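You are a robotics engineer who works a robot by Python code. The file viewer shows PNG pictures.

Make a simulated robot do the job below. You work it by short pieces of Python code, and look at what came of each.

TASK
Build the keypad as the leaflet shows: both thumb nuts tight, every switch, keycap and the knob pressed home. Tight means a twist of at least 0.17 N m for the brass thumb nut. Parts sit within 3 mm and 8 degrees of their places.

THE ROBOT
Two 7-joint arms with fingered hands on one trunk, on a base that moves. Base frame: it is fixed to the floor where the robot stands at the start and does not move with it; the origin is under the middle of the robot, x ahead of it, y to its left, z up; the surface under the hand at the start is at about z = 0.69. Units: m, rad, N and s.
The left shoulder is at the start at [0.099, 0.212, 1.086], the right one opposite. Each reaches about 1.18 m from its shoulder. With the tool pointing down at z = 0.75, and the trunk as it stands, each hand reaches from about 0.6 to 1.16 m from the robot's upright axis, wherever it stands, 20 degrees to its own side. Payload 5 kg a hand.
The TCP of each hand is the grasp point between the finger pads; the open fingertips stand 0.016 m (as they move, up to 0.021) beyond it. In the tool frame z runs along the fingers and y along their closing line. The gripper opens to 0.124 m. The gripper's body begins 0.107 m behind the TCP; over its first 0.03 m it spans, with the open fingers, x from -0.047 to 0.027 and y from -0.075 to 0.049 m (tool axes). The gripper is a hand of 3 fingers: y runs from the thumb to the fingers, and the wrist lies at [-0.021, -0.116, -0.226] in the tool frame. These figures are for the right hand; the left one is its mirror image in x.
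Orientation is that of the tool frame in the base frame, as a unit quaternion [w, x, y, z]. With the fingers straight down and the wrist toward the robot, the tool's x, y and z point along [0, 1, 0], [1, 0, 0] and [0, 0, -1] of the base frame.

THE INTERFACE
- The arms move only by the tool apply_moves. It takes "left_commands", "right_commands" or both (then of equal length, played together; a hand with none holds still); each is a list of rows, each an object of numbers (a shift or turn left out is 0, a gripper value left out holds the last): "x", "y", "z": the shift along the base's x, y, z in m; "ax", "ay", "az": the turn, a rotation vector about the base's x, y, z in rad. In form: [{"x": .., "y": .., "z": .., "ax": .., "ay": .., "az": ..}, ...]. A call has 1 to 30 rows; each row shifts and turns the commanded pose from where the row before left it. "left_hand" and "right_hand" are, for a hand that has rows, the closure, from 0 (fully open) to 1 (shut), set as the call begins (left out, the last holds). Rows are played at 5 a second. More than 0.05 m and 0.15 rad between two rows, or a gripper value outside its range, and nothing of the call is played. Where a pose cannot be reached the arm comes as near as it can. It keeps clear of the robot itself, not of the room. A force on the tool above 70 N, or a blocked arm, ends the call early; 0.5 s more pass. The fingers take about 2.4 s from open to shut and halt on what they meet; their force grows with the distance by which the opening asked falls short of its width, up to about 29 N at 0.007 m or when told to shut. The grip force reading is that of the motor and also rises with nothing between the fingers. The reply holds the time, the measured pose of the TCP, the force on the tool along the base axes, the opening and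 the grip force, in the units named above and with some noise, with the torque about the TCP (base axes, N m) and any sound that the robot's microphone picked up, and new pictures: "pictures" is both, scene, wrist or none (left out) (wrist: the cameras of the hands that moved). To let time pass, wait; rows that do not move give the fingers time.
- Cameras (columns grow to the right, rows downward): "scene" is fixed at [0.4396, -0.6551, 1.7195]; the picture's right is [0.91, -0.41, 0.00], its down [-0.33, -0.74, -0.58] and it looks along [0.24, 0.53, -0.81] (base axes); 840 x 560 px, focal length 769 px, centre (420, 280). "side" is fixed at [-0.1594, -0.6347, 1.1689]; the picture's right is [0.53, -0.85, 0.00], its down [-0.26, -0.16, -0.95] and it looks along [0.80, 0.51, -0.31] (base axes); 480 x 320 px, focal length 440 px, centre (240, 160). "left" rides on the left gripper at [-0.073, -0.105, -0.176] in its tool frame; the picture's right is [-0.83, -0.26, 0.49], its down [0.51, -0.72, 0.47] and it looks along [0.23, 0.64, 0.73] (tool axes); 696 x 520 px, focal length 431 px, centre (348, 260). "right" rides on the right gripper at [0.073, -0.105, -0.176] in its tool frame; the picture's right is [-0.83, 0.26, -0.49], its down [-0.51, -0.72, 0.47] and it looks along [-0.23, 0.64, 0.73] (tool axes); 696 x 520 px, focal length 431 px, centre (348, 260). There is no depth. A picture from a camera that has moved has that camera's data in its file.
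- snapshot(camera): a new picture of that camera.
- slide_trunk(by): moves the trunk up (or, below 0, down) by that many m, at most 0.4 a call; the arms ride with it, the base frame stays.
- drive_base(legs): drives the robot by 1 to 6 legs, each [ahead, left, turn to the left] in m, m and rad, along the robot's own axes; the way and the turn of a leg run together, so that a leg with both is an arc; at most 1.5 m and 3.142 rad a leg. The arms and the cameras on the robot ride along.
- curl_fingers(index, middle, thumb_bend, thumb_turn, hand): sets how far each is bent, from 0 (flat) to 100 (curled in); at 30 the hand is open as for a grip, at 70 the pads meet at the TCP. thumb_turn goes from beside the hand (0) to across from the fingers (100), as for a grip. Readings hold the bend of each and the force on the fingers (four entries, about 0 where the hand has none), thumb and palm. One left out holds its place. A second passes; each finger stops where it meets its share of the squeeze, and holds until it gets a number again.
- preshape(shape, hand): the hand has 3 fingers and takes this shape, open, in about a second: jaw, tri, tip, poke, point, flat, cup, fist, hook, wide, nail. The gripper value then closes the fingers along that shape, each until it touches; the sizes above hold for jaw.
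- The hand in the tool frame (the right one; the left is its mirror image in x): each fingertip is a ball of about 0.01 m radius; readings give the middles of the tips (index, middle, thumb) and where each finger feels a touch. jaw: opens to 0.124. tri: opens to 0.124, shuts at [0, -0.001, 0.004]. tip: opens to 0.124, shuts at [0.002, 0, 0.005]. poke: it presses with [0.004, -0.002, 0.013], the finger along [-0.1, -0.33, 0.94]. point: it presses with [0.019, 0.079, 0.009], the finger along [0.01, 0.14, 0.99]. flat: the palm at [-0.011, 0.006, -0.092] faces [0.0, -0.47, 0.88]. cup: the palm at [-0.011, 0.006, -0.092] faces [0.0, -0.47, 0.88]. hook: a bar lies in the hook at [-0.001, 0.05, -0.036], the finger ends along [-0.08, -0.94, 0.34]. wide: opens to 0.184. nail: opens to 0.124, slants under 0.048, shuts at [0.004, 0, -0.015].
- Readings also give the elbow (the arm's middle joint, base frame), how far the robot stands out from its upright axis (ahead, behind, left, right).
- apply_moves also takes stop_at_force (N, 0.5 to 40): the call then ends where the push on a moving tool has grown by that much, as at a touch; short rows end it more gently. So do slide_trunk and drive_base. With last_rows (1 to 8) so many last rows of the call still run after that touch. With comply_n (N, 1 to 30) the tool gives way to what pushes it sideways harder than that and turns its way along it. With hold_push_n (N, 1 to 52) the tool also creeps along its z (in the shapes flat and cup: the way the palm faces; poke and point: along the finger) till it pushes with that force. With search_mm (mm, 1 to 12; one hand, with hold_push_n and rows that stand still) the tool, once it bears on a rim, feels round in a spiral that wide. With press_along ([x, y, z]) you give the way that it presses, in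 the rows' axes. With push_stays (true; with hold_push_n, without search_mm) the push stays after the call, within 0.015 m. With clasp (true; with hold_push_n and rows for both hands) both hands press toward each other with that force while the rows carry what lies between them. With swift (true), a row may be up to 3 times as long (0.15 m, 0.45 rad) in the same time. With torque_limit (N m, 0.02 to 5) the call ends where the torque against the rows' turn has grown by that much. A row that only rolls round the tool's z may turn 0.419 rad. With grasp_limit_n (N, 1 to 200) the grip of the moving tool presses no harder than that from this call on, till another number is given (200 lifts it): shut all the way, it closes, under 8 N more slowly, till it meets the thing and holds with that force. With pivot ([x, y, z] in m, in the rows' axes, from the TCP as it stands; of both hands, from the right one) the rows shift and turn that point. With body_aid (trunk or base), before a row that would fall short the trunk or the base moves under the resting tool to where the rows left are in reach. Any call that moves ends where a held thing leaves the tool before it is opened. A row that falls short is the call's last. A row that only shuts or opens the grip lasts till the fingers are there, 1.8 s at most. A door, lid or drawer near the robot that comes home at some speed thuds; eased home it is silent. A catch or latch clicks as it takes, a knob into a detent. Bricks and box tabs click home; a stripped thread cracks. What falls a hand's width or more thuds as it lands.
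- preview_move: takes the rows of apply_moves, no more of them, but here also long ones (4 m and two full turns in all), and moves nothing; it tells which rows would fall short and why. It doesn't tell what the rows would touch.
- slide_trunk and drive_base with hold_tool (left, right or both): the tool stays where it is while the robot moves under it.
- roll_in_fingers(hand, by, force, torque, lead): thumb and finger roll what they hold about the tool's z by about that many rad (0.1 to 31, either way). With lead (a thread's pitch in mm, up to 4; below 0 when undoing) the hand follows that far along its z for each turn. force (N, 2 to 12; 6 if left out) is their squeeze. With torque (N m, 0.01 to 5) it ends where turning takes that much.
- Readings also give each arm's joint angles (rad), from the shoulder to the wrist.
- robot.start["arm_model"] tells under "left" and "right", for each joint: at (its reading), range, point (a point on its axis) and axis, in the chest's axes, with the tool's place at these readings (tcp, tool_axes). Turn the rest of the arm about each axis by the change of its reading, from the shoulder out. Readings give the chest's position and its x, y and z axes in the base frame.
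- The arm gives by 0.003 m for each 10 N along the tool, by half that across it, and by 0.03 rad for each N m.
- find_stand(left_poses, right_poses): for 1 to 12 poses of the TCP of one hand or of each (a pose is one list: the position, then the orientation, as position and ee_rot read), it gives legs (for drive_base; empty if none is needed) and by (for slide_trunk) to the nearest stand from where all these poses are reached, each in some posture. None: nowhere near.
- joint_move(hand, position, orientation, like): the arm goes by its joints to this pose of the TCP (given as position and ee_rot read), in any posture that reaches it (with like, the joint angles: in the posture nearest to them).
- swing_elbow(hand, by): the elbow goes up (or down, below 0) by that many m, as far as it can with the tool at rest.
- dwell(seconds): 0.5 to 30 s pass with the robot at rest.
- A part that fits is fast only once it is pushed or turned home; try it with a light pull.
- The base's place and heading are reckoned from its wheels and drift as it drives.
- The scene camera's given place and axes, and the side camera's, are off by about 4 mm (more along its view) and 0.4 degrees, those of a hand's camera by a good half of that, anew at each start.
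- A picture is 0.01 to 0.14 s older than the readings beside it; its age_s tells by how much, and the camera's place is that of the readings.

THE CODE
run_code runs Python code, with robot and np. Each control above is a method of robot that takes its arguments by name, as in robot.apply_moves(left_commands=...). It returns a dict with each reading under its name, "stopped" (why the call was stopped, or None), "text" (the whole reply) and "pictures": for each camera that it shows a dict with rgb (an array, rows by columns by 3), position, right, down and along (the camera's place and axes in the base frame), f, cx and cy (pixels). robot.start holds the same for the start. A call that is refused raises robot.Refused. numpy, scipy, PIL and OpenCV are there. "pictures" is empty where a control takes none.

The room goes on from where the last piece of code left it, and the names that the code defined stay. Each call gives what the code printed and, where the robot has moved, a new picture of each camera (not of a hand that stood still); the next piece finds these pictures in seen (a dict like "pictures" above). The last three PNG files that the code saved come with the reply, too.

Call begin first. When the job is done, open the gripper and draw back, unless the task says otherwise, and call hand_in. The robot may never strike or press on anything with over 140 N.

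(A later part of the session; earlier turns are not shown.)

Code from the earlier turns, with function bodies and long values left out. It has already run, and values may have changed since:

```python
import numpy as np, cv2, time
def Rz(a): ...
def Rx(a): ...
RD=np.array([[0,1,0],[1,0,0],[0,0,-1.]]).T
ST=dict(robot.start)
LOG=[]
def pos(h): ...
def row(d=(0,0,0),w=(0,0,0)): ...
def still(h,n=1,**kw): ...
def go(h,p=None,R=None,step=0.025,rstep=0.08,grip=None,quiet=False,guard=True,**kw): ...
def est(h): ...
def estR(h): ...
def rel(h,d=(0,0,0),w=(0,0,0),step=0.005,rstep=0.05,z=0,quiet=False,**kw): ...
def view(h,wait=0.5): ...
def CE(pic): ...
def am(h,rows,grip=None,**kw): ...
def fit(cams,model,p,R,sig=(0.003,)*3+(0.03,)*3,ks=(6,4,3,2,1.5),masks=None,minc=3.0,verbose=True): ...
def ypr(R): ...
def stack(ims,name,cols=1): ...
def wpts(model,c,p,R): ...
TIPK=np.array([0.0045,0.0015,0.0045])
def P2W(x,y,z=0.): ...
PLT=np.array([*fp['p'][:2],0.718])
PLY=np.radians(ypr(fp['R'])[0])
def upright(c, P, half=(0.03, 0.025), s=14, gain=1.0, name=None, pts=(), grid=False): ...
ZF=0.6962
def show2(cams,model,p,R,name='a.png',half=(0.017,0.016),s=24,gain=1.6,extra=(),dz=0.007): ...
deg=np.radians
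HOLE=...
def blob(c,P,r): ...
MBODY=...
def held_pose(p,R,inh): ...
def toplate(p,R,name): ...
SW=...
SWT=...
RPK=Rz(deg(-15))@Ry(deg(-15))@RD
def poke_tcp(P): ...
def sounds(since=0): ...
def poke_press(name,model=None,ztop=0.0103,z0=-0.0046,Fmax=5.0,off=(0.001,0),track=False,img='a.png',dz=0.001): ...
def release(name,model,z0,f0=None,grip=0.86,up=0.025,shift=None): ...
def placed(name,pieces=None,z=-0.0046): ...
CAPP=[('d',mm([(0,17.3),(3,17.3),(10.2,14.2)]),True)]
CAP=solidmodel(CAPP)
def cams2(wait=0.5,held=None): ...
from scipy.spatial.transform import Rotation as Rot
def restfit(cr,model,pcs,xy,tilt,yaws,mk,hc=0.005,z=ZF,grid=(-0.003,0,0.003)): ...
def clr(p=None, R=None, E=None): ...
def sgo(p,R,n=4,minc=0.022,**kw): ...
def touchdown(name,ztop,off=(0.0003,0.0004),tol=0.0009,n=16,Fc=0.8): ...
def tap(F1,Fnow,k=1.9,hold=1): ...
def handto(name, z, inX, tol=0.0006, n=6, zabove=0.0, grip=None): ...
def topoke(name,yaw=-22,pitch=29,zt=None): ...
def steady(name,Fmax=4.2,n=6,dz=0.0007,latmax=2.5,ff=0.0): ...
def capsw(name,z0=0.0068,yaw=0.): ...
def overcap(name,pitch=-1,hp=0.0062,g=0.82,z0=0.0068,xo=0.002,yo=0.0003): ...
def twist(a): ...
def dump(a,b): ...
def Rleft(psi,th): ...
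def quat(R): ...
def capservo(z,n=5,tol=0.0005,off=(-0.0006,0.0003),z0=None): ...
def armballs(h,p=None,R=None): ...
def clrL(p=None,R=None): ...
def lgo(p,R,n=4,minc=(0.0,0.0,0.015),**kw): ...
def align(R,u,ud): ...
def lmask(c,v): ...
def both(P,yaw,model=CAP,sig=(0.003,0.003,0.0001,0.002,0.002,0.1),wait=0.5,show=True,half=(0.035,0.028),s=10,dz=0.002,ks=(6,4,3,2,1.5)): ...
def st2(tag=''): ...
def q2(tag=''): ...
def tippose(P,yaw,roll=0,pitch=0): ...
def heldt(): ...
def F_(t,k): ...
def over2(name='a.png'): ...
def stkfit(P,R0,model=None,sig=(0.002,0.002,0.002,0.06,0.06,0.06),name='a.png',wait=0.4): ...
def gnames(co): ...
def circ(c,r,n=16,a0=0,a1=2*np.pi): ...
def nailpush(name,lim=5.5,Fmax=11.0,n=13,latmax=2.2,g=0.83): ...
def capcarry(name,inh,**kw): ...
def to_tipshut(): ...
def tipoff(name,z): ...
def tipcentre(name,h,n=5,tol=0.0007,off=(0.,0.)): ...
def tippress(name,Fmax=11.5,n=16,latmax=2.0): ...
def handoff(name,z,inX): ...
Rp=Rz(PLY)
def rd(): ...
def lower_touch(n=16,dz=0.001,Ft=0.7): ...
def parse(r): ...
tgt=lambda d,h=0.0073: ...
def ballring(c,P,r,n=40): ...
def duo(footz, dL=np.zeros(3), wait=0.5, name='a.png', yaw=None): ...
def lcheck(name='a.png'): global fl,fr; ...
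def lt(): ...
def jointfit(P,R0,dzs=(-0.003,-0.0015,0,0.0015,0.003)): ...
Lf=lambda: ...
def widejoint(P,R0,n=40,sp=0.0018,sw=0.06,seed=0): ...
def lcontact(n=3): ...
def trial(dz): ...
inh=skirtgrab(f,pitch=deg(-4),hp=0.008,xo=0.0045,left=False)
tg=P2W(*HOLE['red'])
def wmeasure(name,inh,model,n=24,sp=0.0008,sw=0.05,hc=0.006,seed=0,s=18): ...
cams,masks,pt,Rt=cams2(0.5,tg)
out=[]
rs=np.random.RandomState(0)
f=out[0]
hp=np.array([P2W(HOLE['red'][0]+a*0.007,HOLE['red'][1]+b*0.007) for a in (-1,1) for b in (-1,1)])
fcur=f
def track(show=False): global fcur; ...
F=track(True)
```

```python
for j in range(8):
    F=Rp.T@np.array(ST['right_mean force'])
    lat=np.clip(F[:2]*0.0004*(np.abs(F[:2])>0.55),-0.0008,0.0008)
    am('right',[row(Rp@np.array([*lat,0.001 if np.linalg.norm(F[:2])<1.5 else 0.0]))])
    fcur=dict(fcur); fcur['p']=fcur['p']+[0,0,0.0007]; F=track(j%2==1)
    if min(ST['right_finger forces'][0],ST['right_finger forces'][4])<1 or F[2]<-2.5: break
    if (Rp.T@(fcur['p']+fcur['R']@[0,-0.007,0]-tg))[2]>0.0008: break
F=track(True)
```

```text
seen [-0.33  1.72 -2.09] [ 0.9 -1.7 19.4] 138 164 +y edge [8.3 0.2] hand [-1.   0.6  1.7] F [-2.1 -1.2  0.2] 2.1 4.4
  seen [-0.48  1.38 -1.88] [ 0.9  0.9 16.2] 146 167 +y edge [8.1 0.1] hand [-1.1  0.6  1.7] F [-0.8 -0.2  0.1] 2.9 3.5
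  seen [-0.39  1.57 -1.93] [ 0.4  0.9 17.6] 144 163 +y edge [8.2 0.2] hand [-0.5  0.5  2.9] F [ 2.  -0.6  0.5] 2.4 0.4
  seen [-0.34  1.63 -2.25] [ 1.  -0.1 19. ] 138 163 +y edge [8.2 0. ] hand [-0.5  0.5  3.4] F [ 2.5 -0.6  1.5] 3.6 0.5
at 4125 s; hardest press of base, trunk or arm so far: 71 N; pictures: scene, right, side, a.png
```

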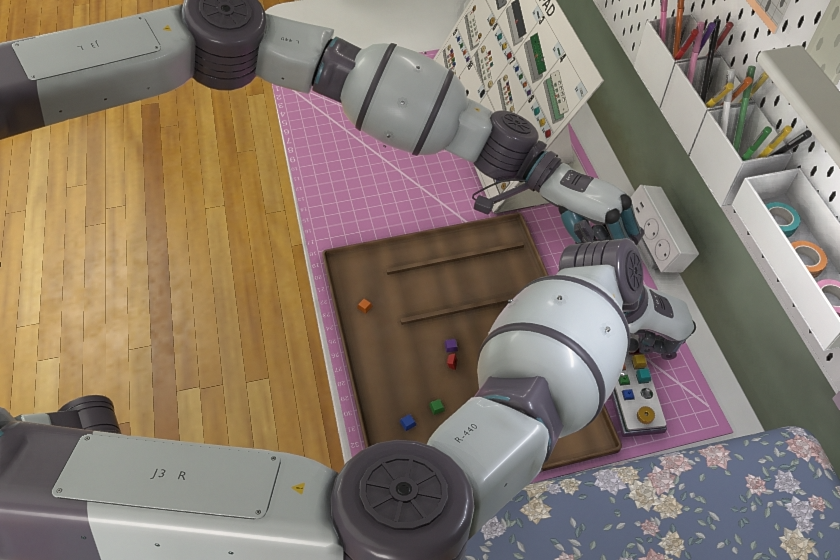

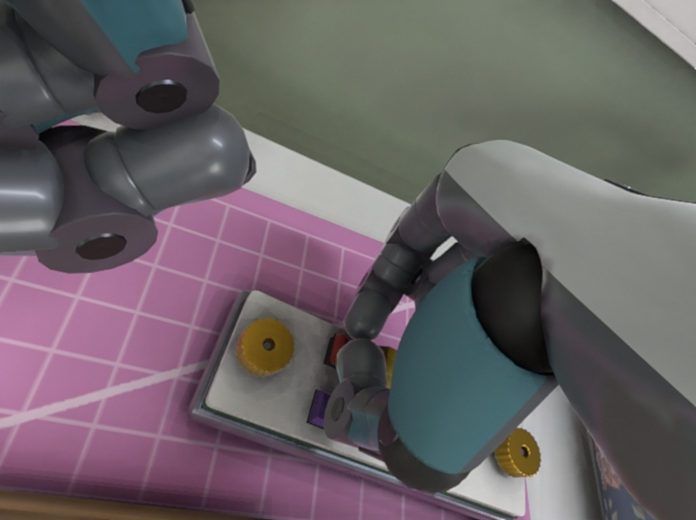

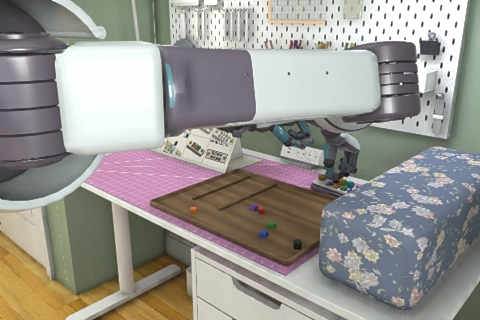

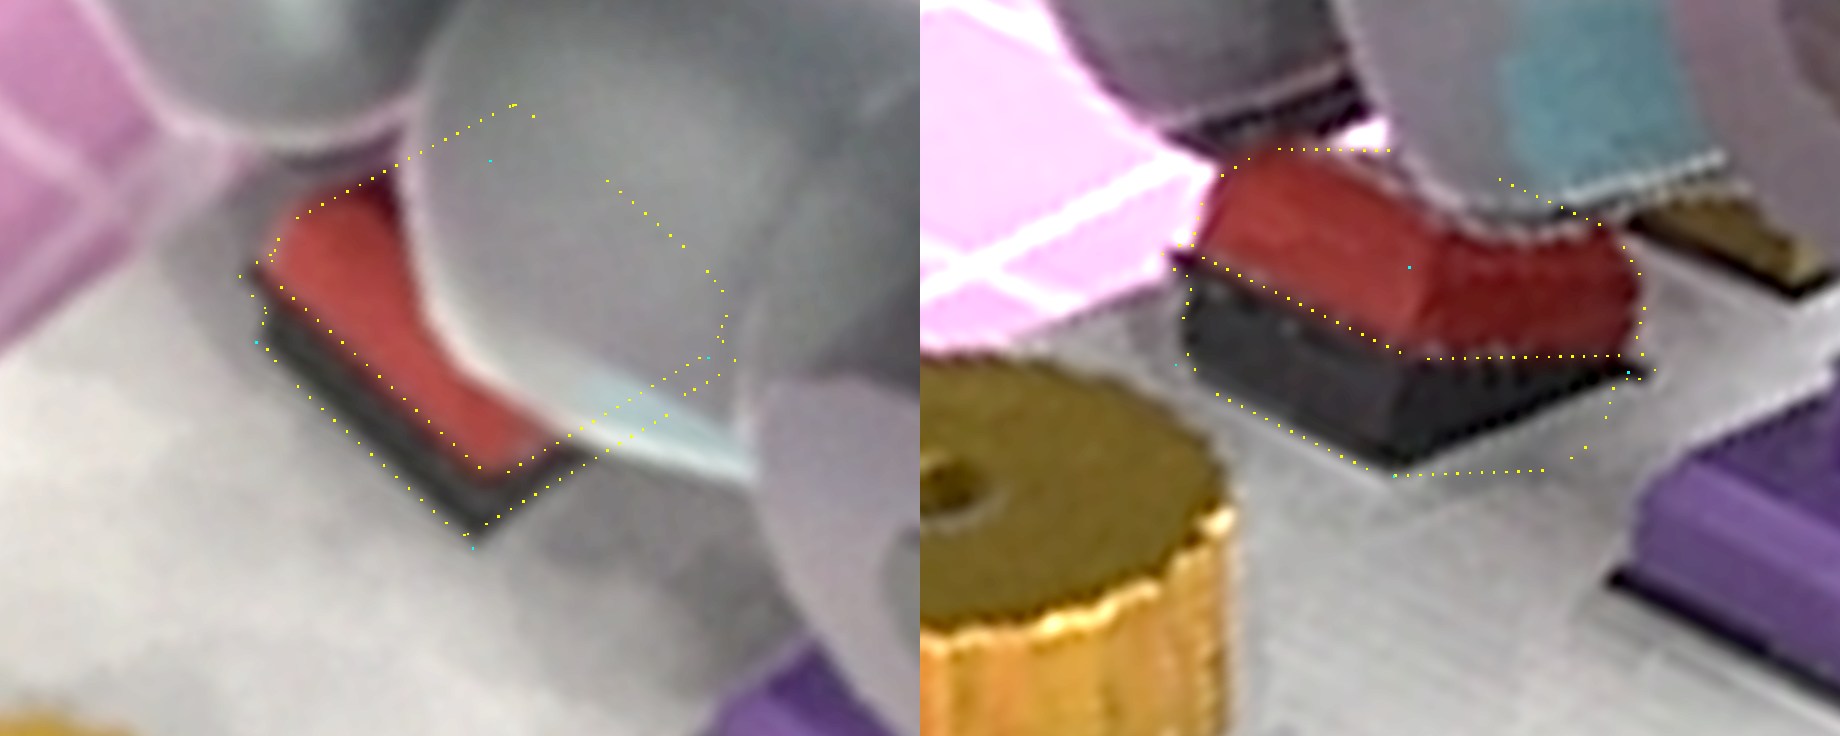

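```python
still('right',4,grip=0.895); print(ST['right_finger forces'],ST['right_finger_gap'],ST['right_mean force'])
F=track()
ok=handto('red',0.0015,inh,n=3,tol=0.0012)
inT=dict(inh); inT['p']=inh['p']+np.array([0.0008,-0.0008,0])
ok=handto('red',-0.0005,inT,n=4); print(ok); F=track(True); print(ST['right_touch'],ST['right_finger forces'])
```

```text
[0.1, 0.1, 0.0, 0.0, 0.0, 0.0] 0.0134 [0.67, -0.29, 0.49]
  seen [-0.28  1.9  -1.86] [ 0.2 -1.6 19.8] 154 175 +y edge [8.5 0.5] hand [-1.1  0.7  2.3] F [-0.1  0.1  0.2] 0.0 0.0
   hand off [-1.1  0.7  0.7] F [-0.4 -0.2 -0. ] 0.0 0.0
   hand off [-0.1  0.6  0.6] F [ 0.  -0.4  0.1] 0.0 0.0
   hand off [ 0.6 -0.2  2.6] F [ 0.2 -0.1  0.1] 0.0 0.0
   hand off [-0.6 -0.6  0.6] F [0.1 0.4 0.2] 0.1 0.0
   hand off [-0.6 -0.5  0.6] F [-0.3  0.1  0.2] 0.1 0.0
   hand off [ 0.4  0.4 -0. ] F [ 0.3 -0.4  0.7] 0.0 1.0
True
  seen [ 0.05  1.79 -1.76] [ 0.  -3.3 19. ] 126 151 +y edge [8.4 0.5] hand [-0.3  1.2 -0.2] F [ 0.3 -0.1  1.2] 0.1 0.9
[None, None, [0.0003, -0.0294, -0.0078]] [0.1, 0.0, 0.0, 0.0, 0.9, 0.0]
at 4133 s; hardest press of base, trunk or arm so far: 71 N; pictures: scene, right, side, a.png
```

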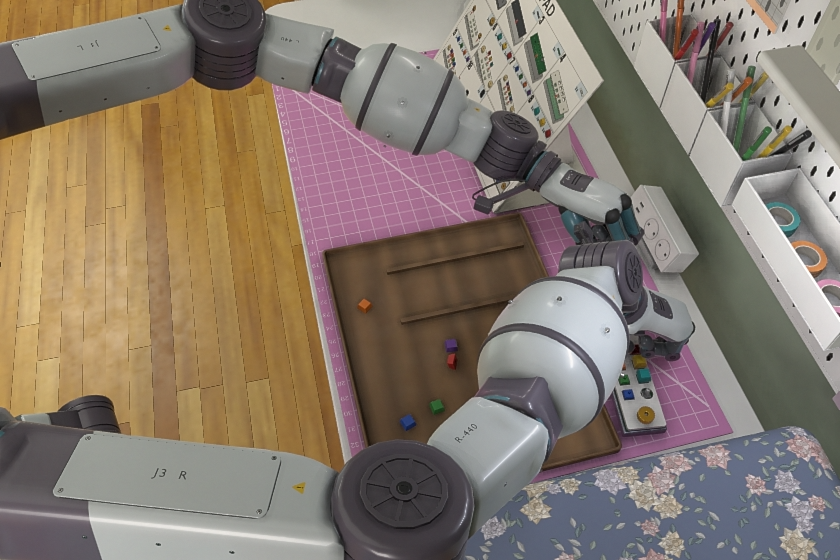

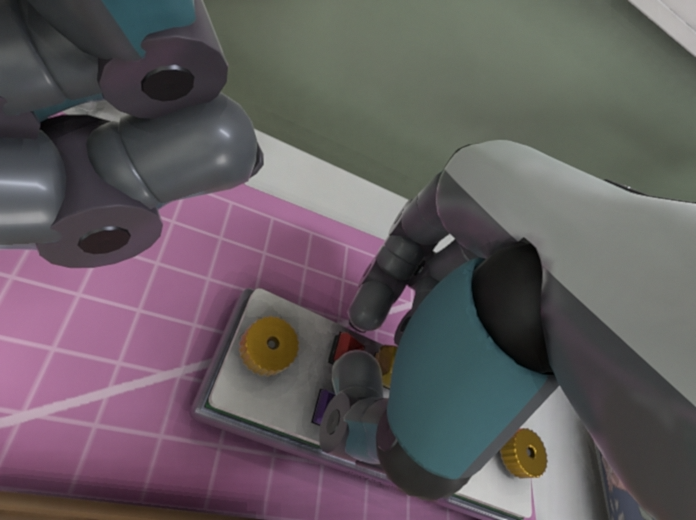

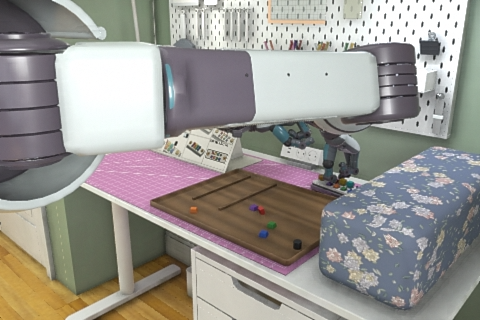

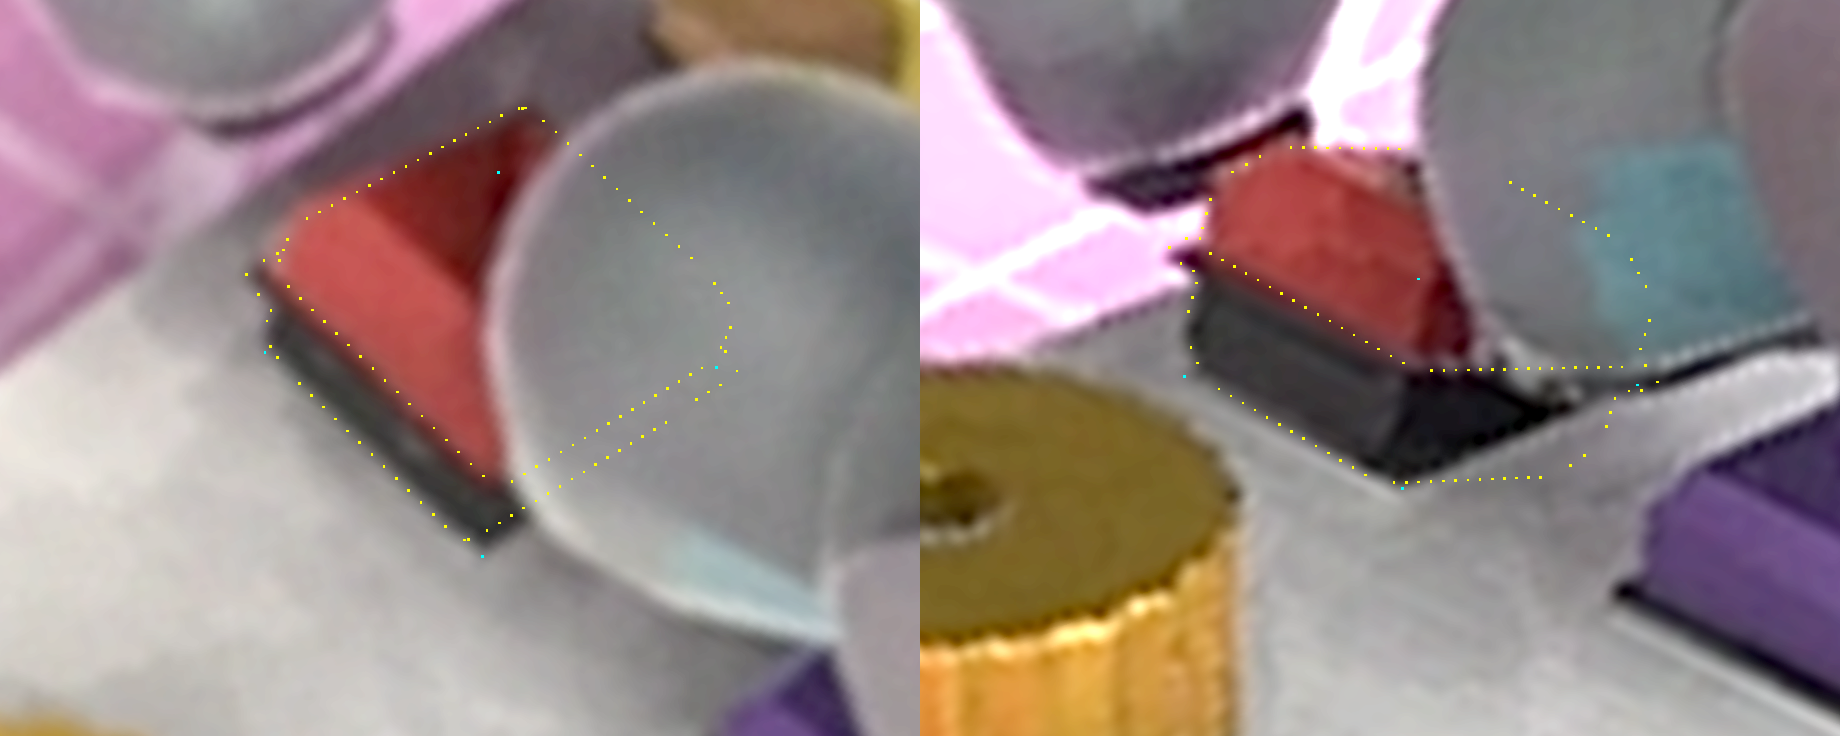

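```python
n0=len(LOG)
still('right',7,grip=1.0,grasp_limit_n=4.5); F=track(); print(ST['right_touch'],ST['right_finger_gap'])
for j in range(10):
    lat=np.clip(F[:2]*0.00035*(np.abs(F[:2])>0.5),-0.0006,0.0006); up=np.linalg.norm(F[:2])<1.0
    am('right',[row(Rp@np.array([*lat,0.0008 if up else 0.0]))])
    F=track(); 
    if up and F[2]>-0.5: fcur=dict(fcur); fcur['p']=fcur['p']+[0,0,0.0005]
    if min(ST['right_finger forces'][0],ST['right_finger forces'][4])<1.2 or F[2]<-2.2: break
    if (Rp.T@(fcur['p']+fcur['R']@[0,-0.007,0]-tg))[2]>0.001: break
F=track(True); print(sounds(n0))
```

```text
seen [ 0.67  1.98 -1.63] [ 1.7  0.6 20. ] 112 150 +y edge [8.6 0.8] hand [-0.3  1.1 -0.1] F [-0.  -0.4  1. ] 3.4 3.5
[[0.0033, 0.0066, -0.0061], None, [0.0024, -0.0095, -0.0055]] 0.0073
  seen [ 0.59  1.67 -1.71] [ 2.3 -0.1 18.4] 110 150 +y edge [8.3 0.5] hand [-0.4  1.1 -0. ] F [-0.  -0.3  0.4] 3.0 3.2
  seen [-0.61  1.09 -0.48] [ 1.9 -1.6  2.6] 106 155 +y edge [ 8.1 -0.2] hand [-0.5  0.1  0.3] F [-0.  -0.1  0.4] 2.7 3.0
  seen [-0.97  1.48  0.05] [ 0.9 -2.2  4.9] 94 164 +y edge [8.5 0.6] hand [-0.5  0.   1.3] F [-0.3 -0.2  0. ] 2.5 2.6
  seen [-1.6   0.96  0.11] [ 2.5 -5.9 -6.6] 102 158 +y edge [ 7.9 -0.7] hand [0.5 0.  2.1] F [-0.2 -0.1 -0.4] 0.1 0.1
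  seen [-0.29  0.62 -0.29] [ 4.2 -3.7 -4.8] 88 150 +y edge [ 7.6 -0.9] hand [ 0.4 -0.   2.4] F [-0.5 -0.4  0.3] 1.8 2.5
[]
at 4141 s; hardest press of base, trunk or arm so far: 71 N; pictures: scene, right, side, a.png
```

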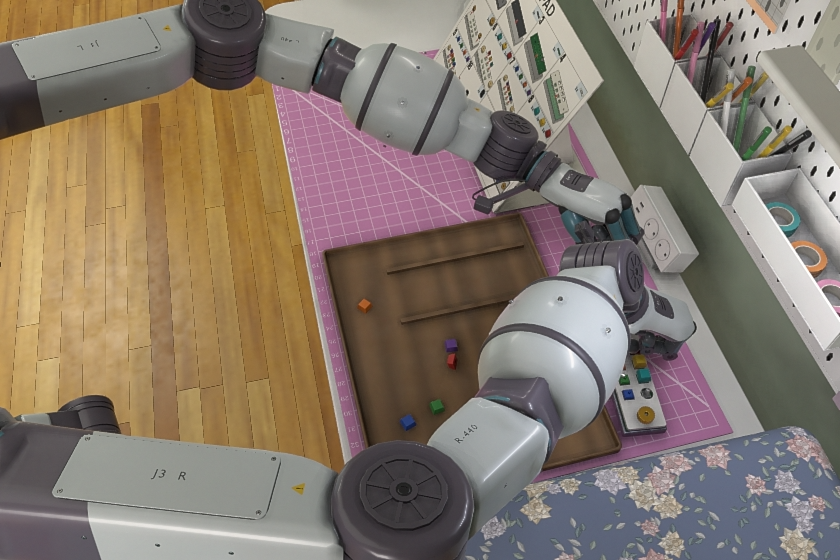

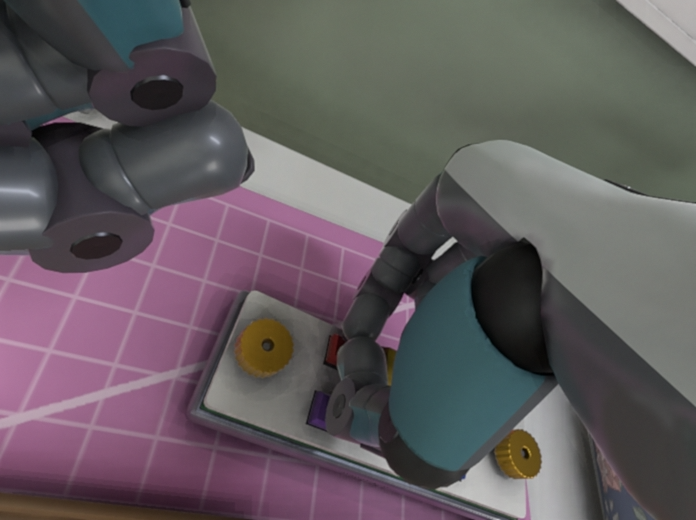

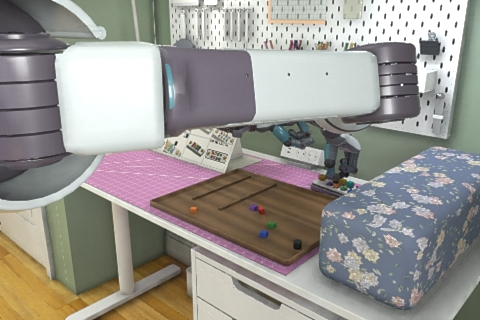

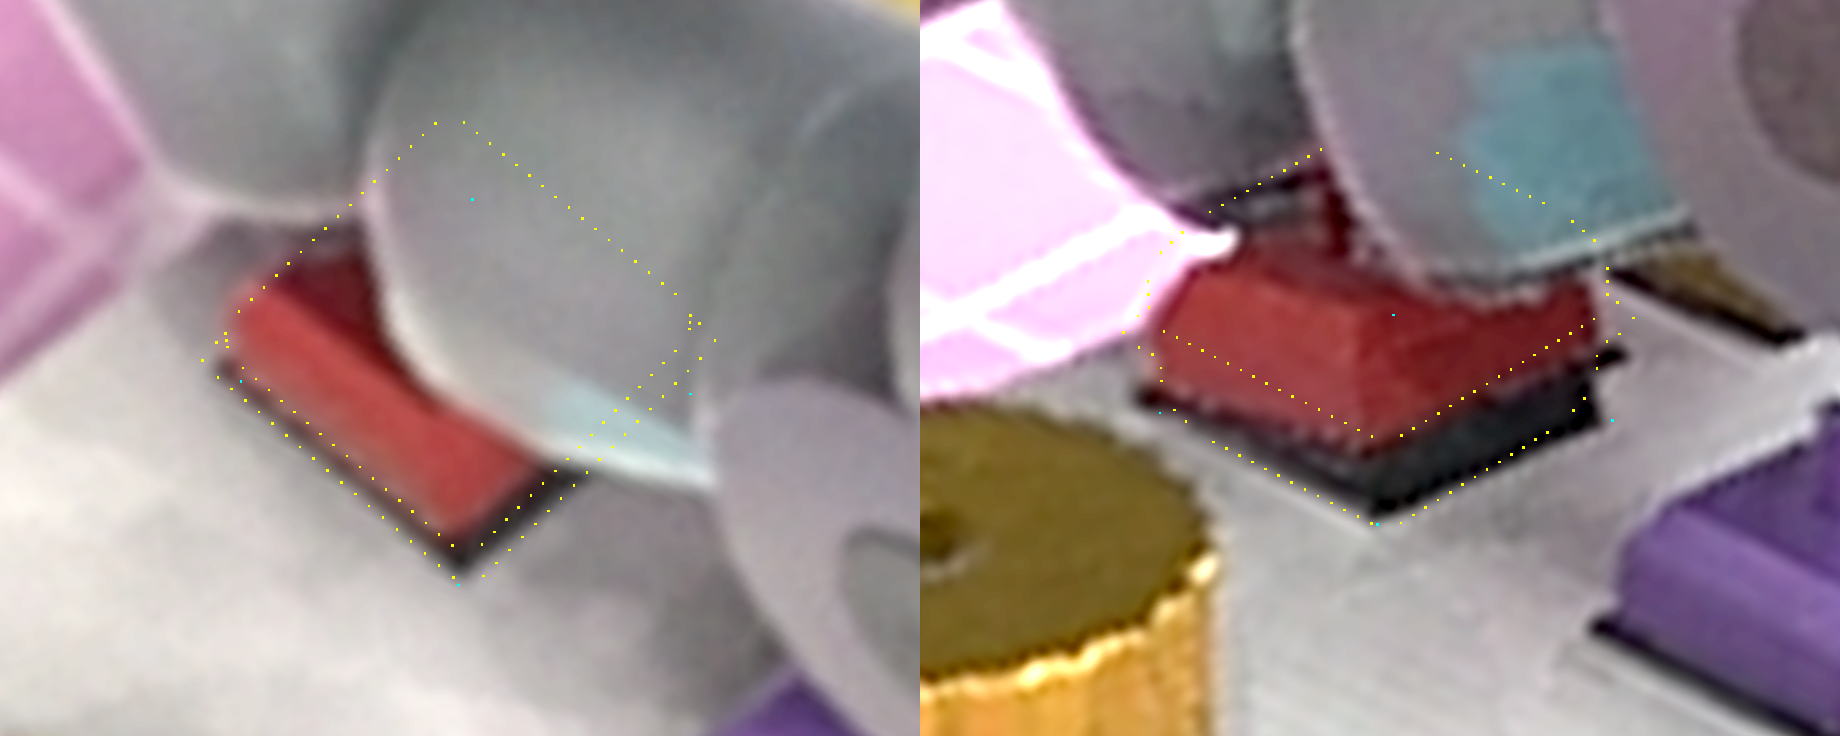

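```python
f=release('red',SWT,-0.0044,None,grip=0.9); print(sounds(n0))
```

```text
open 0.0123 [-0.12, -0.02, 0.08] [0.0, 0.0, 0.1, 0.0, 0.0, 0.1] []
  red sits at [-0.3   0.03 -4.38] [-1.3  0.3 -1.3] inl 150 202 plate [189, 475] [-0.4  0.5]
[]
at 4145 s; hardest press of base, trunk or arm so far: 71 N; pictures: scene, right, side, a.png
```

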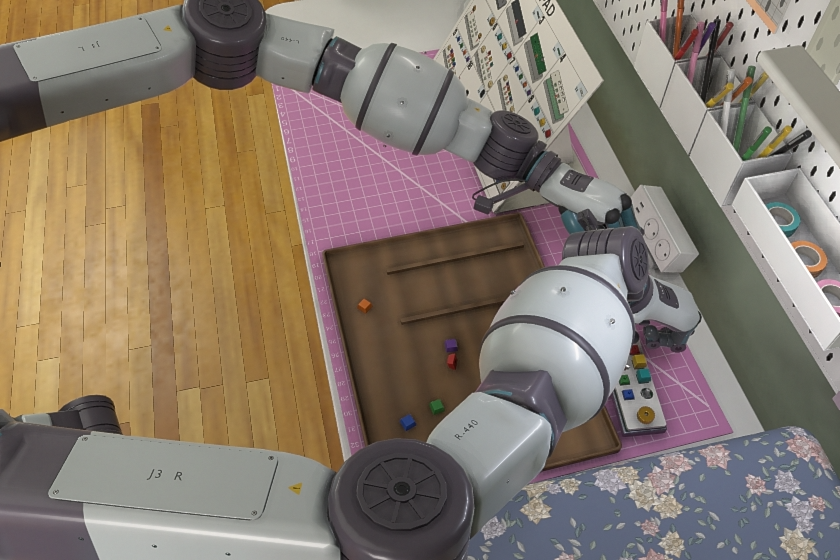

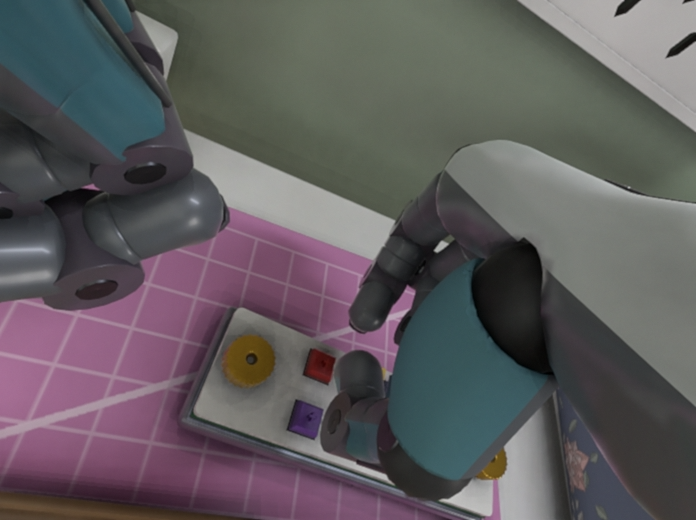

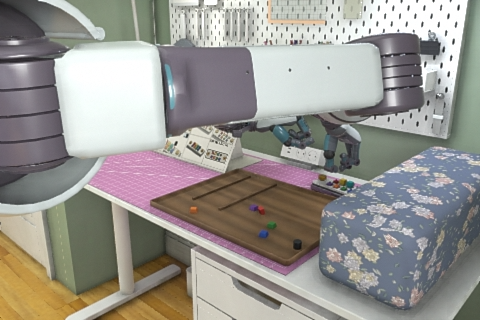

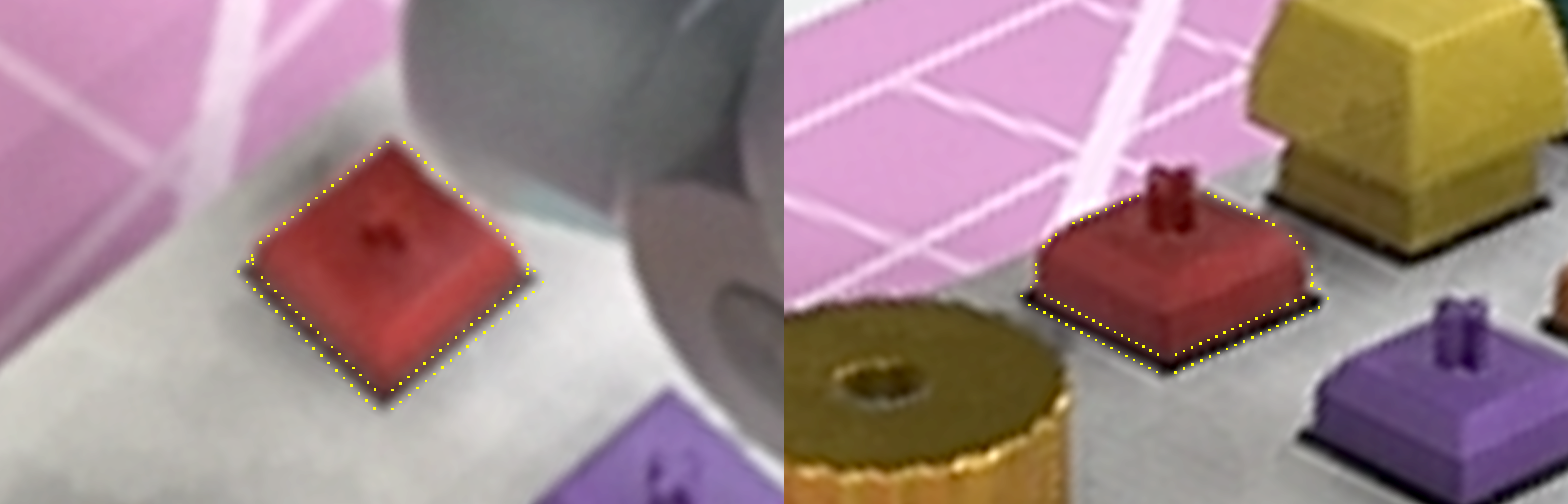

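```python
print(RPK, ypr(RPK@RD.T))
for r in LOG[::-1]:
    d=parse(r)
    if d.get('right_shape')=='poke' and d.get('heard')=='snap': print(d['time_s'],d['right_position'],d['right_fingertips'],d.get('right_touch'),d.get('right_mean force')); T=np.array(eval(d['right_fingertips'])); break
pp=poke_tcp(P2W(*HOLE['red'],0.0103)); print(np.round((pp+T@RPK.T-PLT)@Rp*1000,1))
```

```text
[[ 0.2588  0.933   0.25  ]
 [ 0.9659 -0.25   -0.067 ]
 [ 0.      0.2588 -0.9659]] [-15. -15.   0.]
3407.7 [0.972, -0.2502, 0.7406] [[0.0037, 0.0014, 0.0035], [-0.0128, -0.0056, -0.0575], [0.0089, -0.0037, -0.0501]] [[0.0038, -0.0005, 0.0106], -, -] [-0.04, -0.58, 3.76]
[[13.7 35.2 11.2]
 [-7.8 17.4 68.3]
 [-5.4 39.3 61.7]]
at 4145 s; hardest press of base, trunk or arm so far: 71 N; pictures: none, as the robot has not moved
```

```python
n0=len(LOG); f=poke_press('red'); print(sounds(n0),clrL())
```

```text
ball [ 1.26 -0.48 24.67] [243, 466]
  ball [ 1.26 -0.21 20.71] [237, 459]
  -1.1 F [ 0.  -0.2 -0.2]  []
  -2.0 F [ 0.4 -0.3 -0.2]  []
  -3.1 F [-0.  -0.1  0.4]  []
  -3.8 F [ 0.6 -0.4  1.7]  []
  -4.4 F [ 0.3 -0.2  3.2]  [('heard', 'snap')]
  red sits at [ 0.01 -0.03 -4.64] [0.1 0.2 0.1] inl 207 223 plate [297, 486] [-0.4  0.6]
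  [('time_s: 4158.3', 'heard: snap')]
[('time_s: 4158.3', 'heard: snap')] (0.116, -0.044, 0.078, array([0.906, 0.073, 0.885]))
at 4161 s; hardest press of base, trunk or arm so far: 71 N; pictures: scene, right, side, a.png
```

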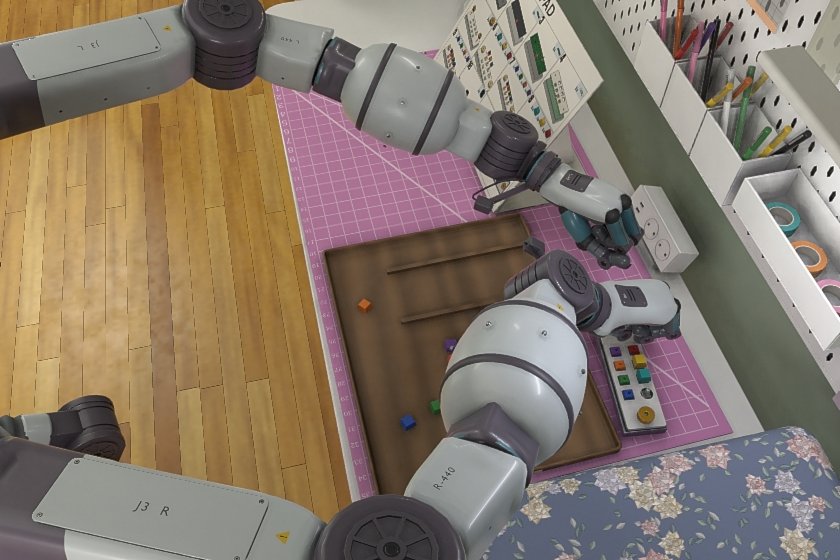

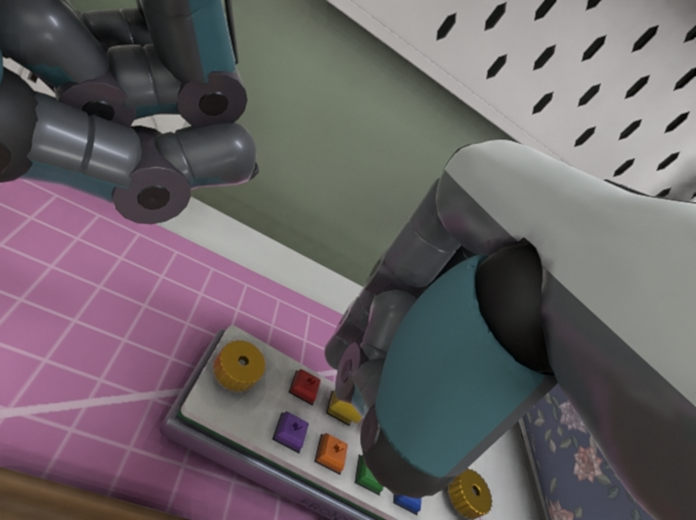

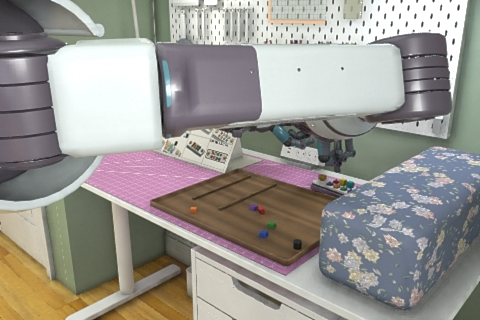

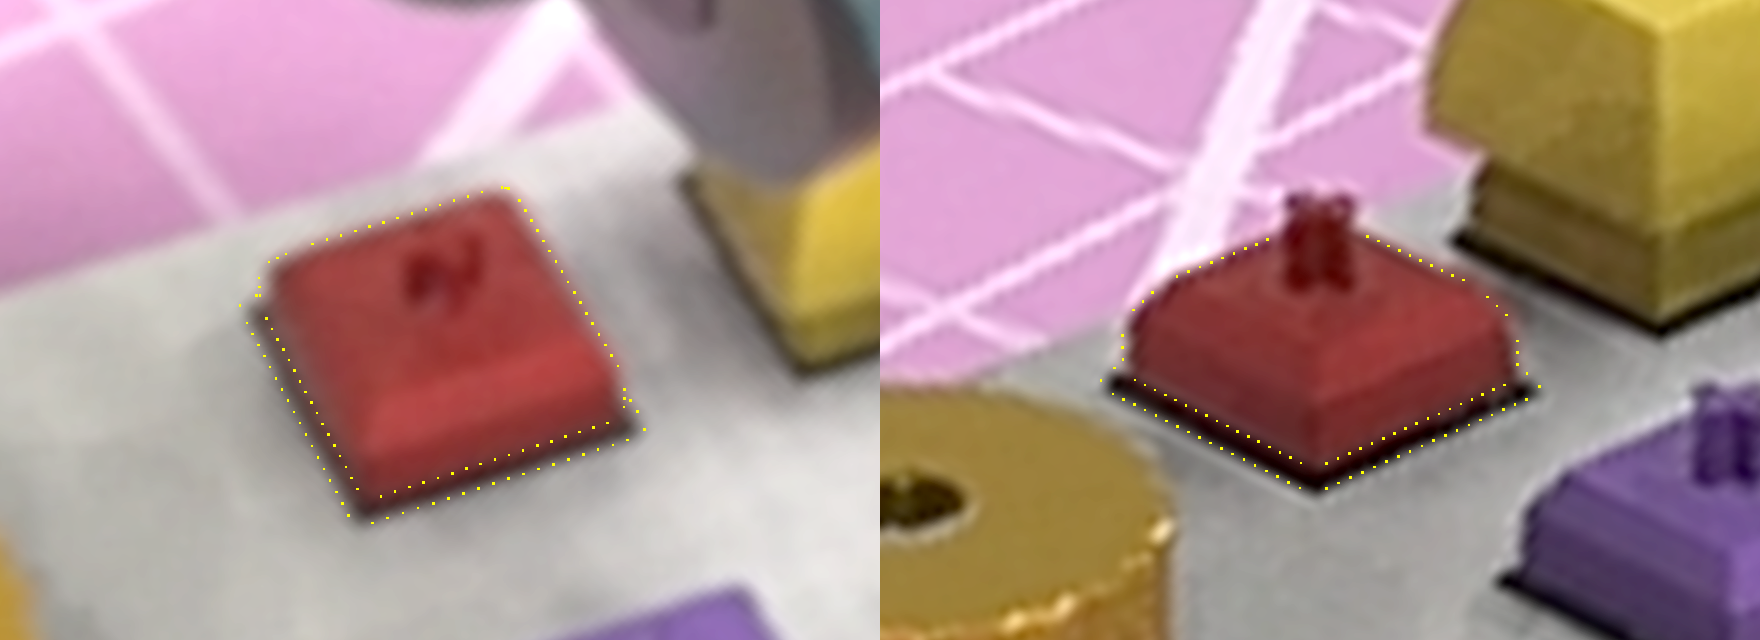

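```python
placed('red')
rel('right',(0,0,0.02),step=0.008,quiet=True)
uax=np.array([np.cos(deg(144.5)),np.sin(deg(144.5)),0]); Cc=np.array([0.7222,-0.147,ZF])
pb=Cc+uax*0.024+[0,0,0.045]
r=sgo(poke_tcp([0.85,-0.20,0.775]),RPK,1,step=0.02); r=sgo(poke_tcp(pb),RPK,2,step=0.015)
vr=view('right'); cr=CE(vr); mk=MBODY|blob(cr,est('right')+estR('right')@TIPK,0.012)
gR=restfit(cr,CAP,CAPP,Cc[:2],-98.6,[48,54.5,61],mk,hc=0.005)
stack([upright(cr,Cc+[0,0,0.008],(0.045,0.035),11,1.5,pts=[wpts(CAP,cr,gR['p'],gR['R'])])['im']],'a.png',1)
```

```text
stage 1 gap to cover 0.098 table 0.196 bin 0.333 elbow [0.4493, -0.5419, 1.0924] 
  stage 1 gap to cover 0.092 table 0.180 bin 0.412 elbow [0.4524, -0.5411, 1.0829] 
  stage 2 gap to cover 0.084 table 0.164 bin 0.492 elbow [0.4595, -0.5261, 1.0664] 
  middle [ 0.722  -0.1468  0.7044] ypr [ 53.4   0.1 -98.6] inl 43 48
at 4168 s; hardest press of base, trunk or arm so far: 71 N; pictures: scene, right, side, a.png
```

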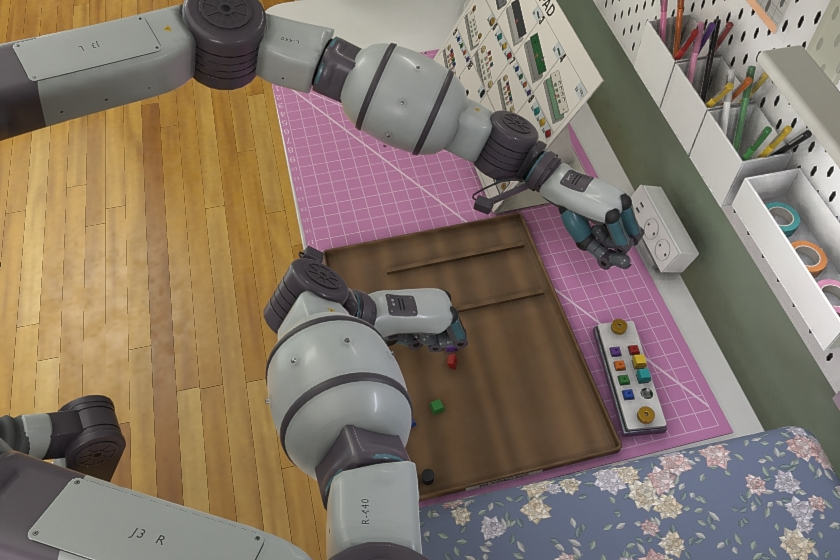

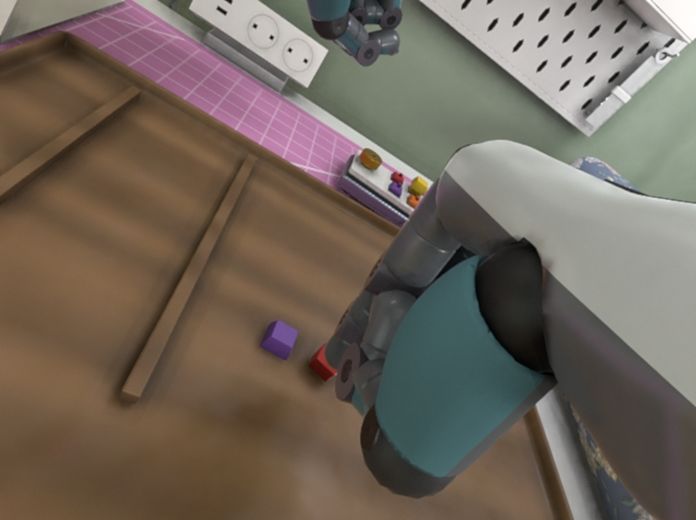

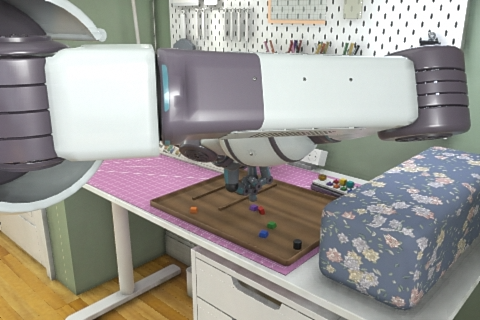

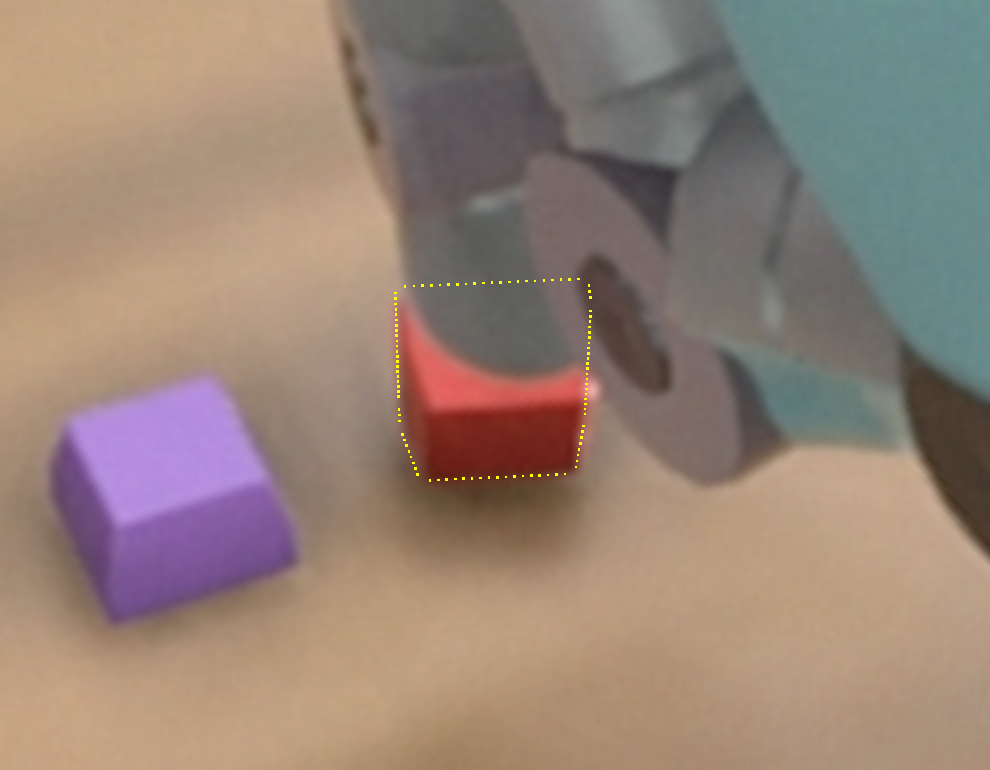

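```python
n0=len(LOG)
uax=np.array([np.cos(deg(143.4)),np.sin(deg(143.4)),0]); piv=np.array([*gR['c'][:2],ZF])-uax*0.0062
bpos=lambda s,z: piv-uax*s/1000+[0,0,z/1000]
r=go('right',poke_tcp(bpos(-28,20)),RPK,step=0.005,quiet=True,stop_at_force=1.5)
r=go('right',poke_tcp(bpos(-27,14.5)),RPK,step=0.002,quiet=True,stop_at_force=1.5); print(r['stopped'],ST['right_finger forces'],clr())
pts=[(-27,14.5),(-24.5,14.5),(-22,14.5),(-19.8,15),(-18.3,16.4),(-16.8,17.9),(-15.2,19.2),(-13.4,20.5),(-11.6,21.6),(-9.7,22.5),(-7.8,23.2),(-5.8,23.8),(-4,25),(-3.5,30)]
rows=[row(bpos(*b)-bpos(*a)) for a,b in zip(pts[:-1],pts[1:])]
r=am('right',rows,stop_at_force=2.5); print(r['stopped'],sounds(n0))
rel('right',uax*0.0+[0,-0.02,0.025],step=0.006,quiet=True)
vr=view('right'); cr=CE(vr); stack([upright(cr,piv+[0,0,0.008],(0.05,0.04),10,1.5)['im']],'a.png',1)
```

```text
None [0.0, 0.1, 0.0, 0.0, 0.1, 0.0] (np.float64(0.062), np.float64(0.133), np.float64(0.493), array([ 0.531, -0.114,  0.903]))
None []
at 4176 s; hardest press of base, trunk or arm so far: 71 N; pictures: scene, right, side, a.png
```

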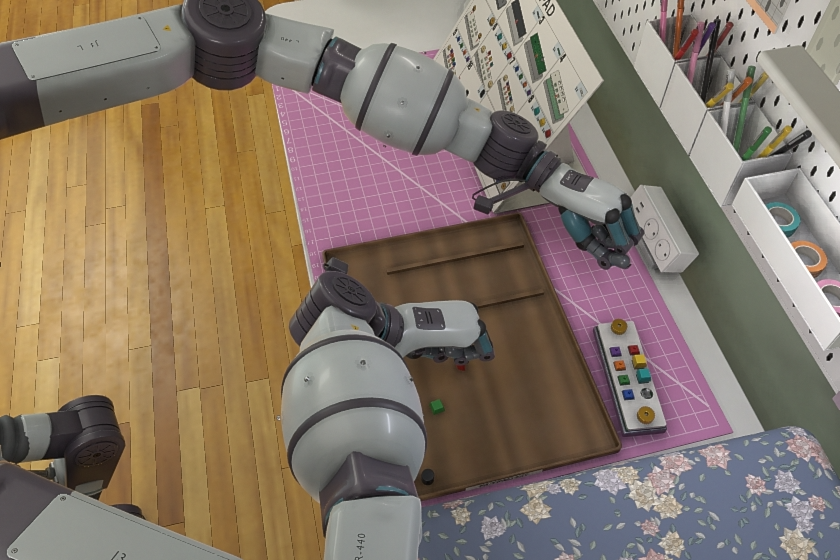

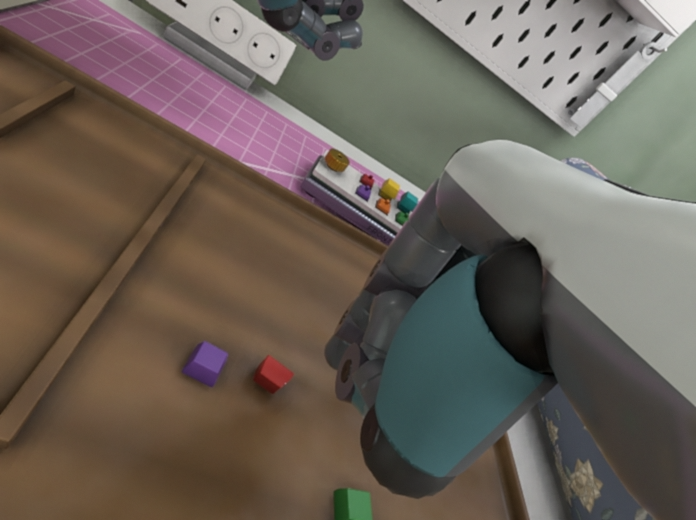

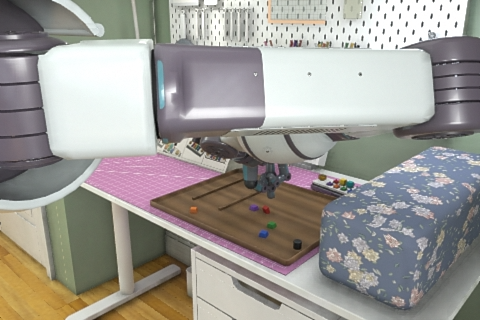

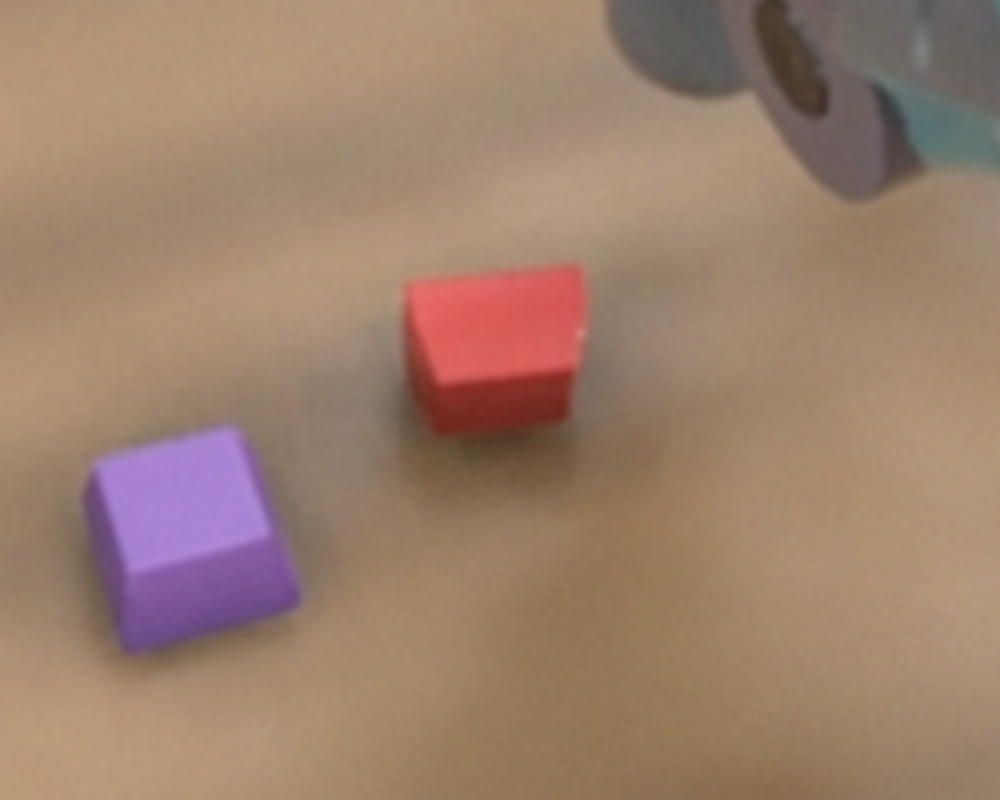

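```python
n0=len(LOG)
mk=MBODY|blob(cr,est('right')+estR('right')@TIPK,0.012)
gR=restfit(cr,CAP,CAPP,(piv-uax*0.003)[:2],-98.6,[48,54.5,61],mk,hc=0.005)
a=deg(ypr(gR['R'])[0]+90); uax=np.array([np.cos(a),np.sin(a),0]); piv=np.array([*gR['c'][:2],ZF])-uax*0.0062
r=go('right',poke_tcp(bpos(-3.2,36)),RPK,step=0.005,quiet=True,stop_at_force=1.5)
r=go('right',poke_tcp(bpos(-3.2,29.5)),RPK,step=0.002,quiet=True,stop_at_force=1.5)
for i in range(8):
    am('right',[row((0,0,-0.0008)),row(),row(),row()]); F=np.array(ST['right_mean force']); b=pos('right')+estR('right')@TIPK
    print('  s %.1f z %.1f'%(-(b-piv)@uax*1000,(b[2]-ZF)*1000),np.round(F,1),ST['right_finger forces'][0],ST['right_touch'][0])
    if ST['right_finger forces'][0]>0.5: break
vr=view('right'); stack([upright(CE(vr),piv+[0,0,0.008],(0.04,0.03),11,1.5)['im']],'a.png',1)
```

```text
middle [ 0.7314 -0.1528  0.7044] ypr [ 62.6  -0.1 -98.8] inl 64 98
  s -2.0 z 28.8 [-0.2 -0.   0.3] 0.1 [0.004, -0.0015, 0.0107]
  s -4.8 z 27.7 [0.1 0.2 0.1] 0.1 [0.004, -0.0015, 0.0107]
  s -3.9 z 27.9 [-0.3  0.2  0.9] 0.3 [0.0045, 0.0007, 0.0135]
  s -4.2 z 27.6 [-0.  -0.4  1.1] 1.1 [0.0034, 0.0014, 0.0136]
at 4183 s; hardest press of base, trunk or arm so far: 71 N; pictures: scene, right, side, a.png
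```

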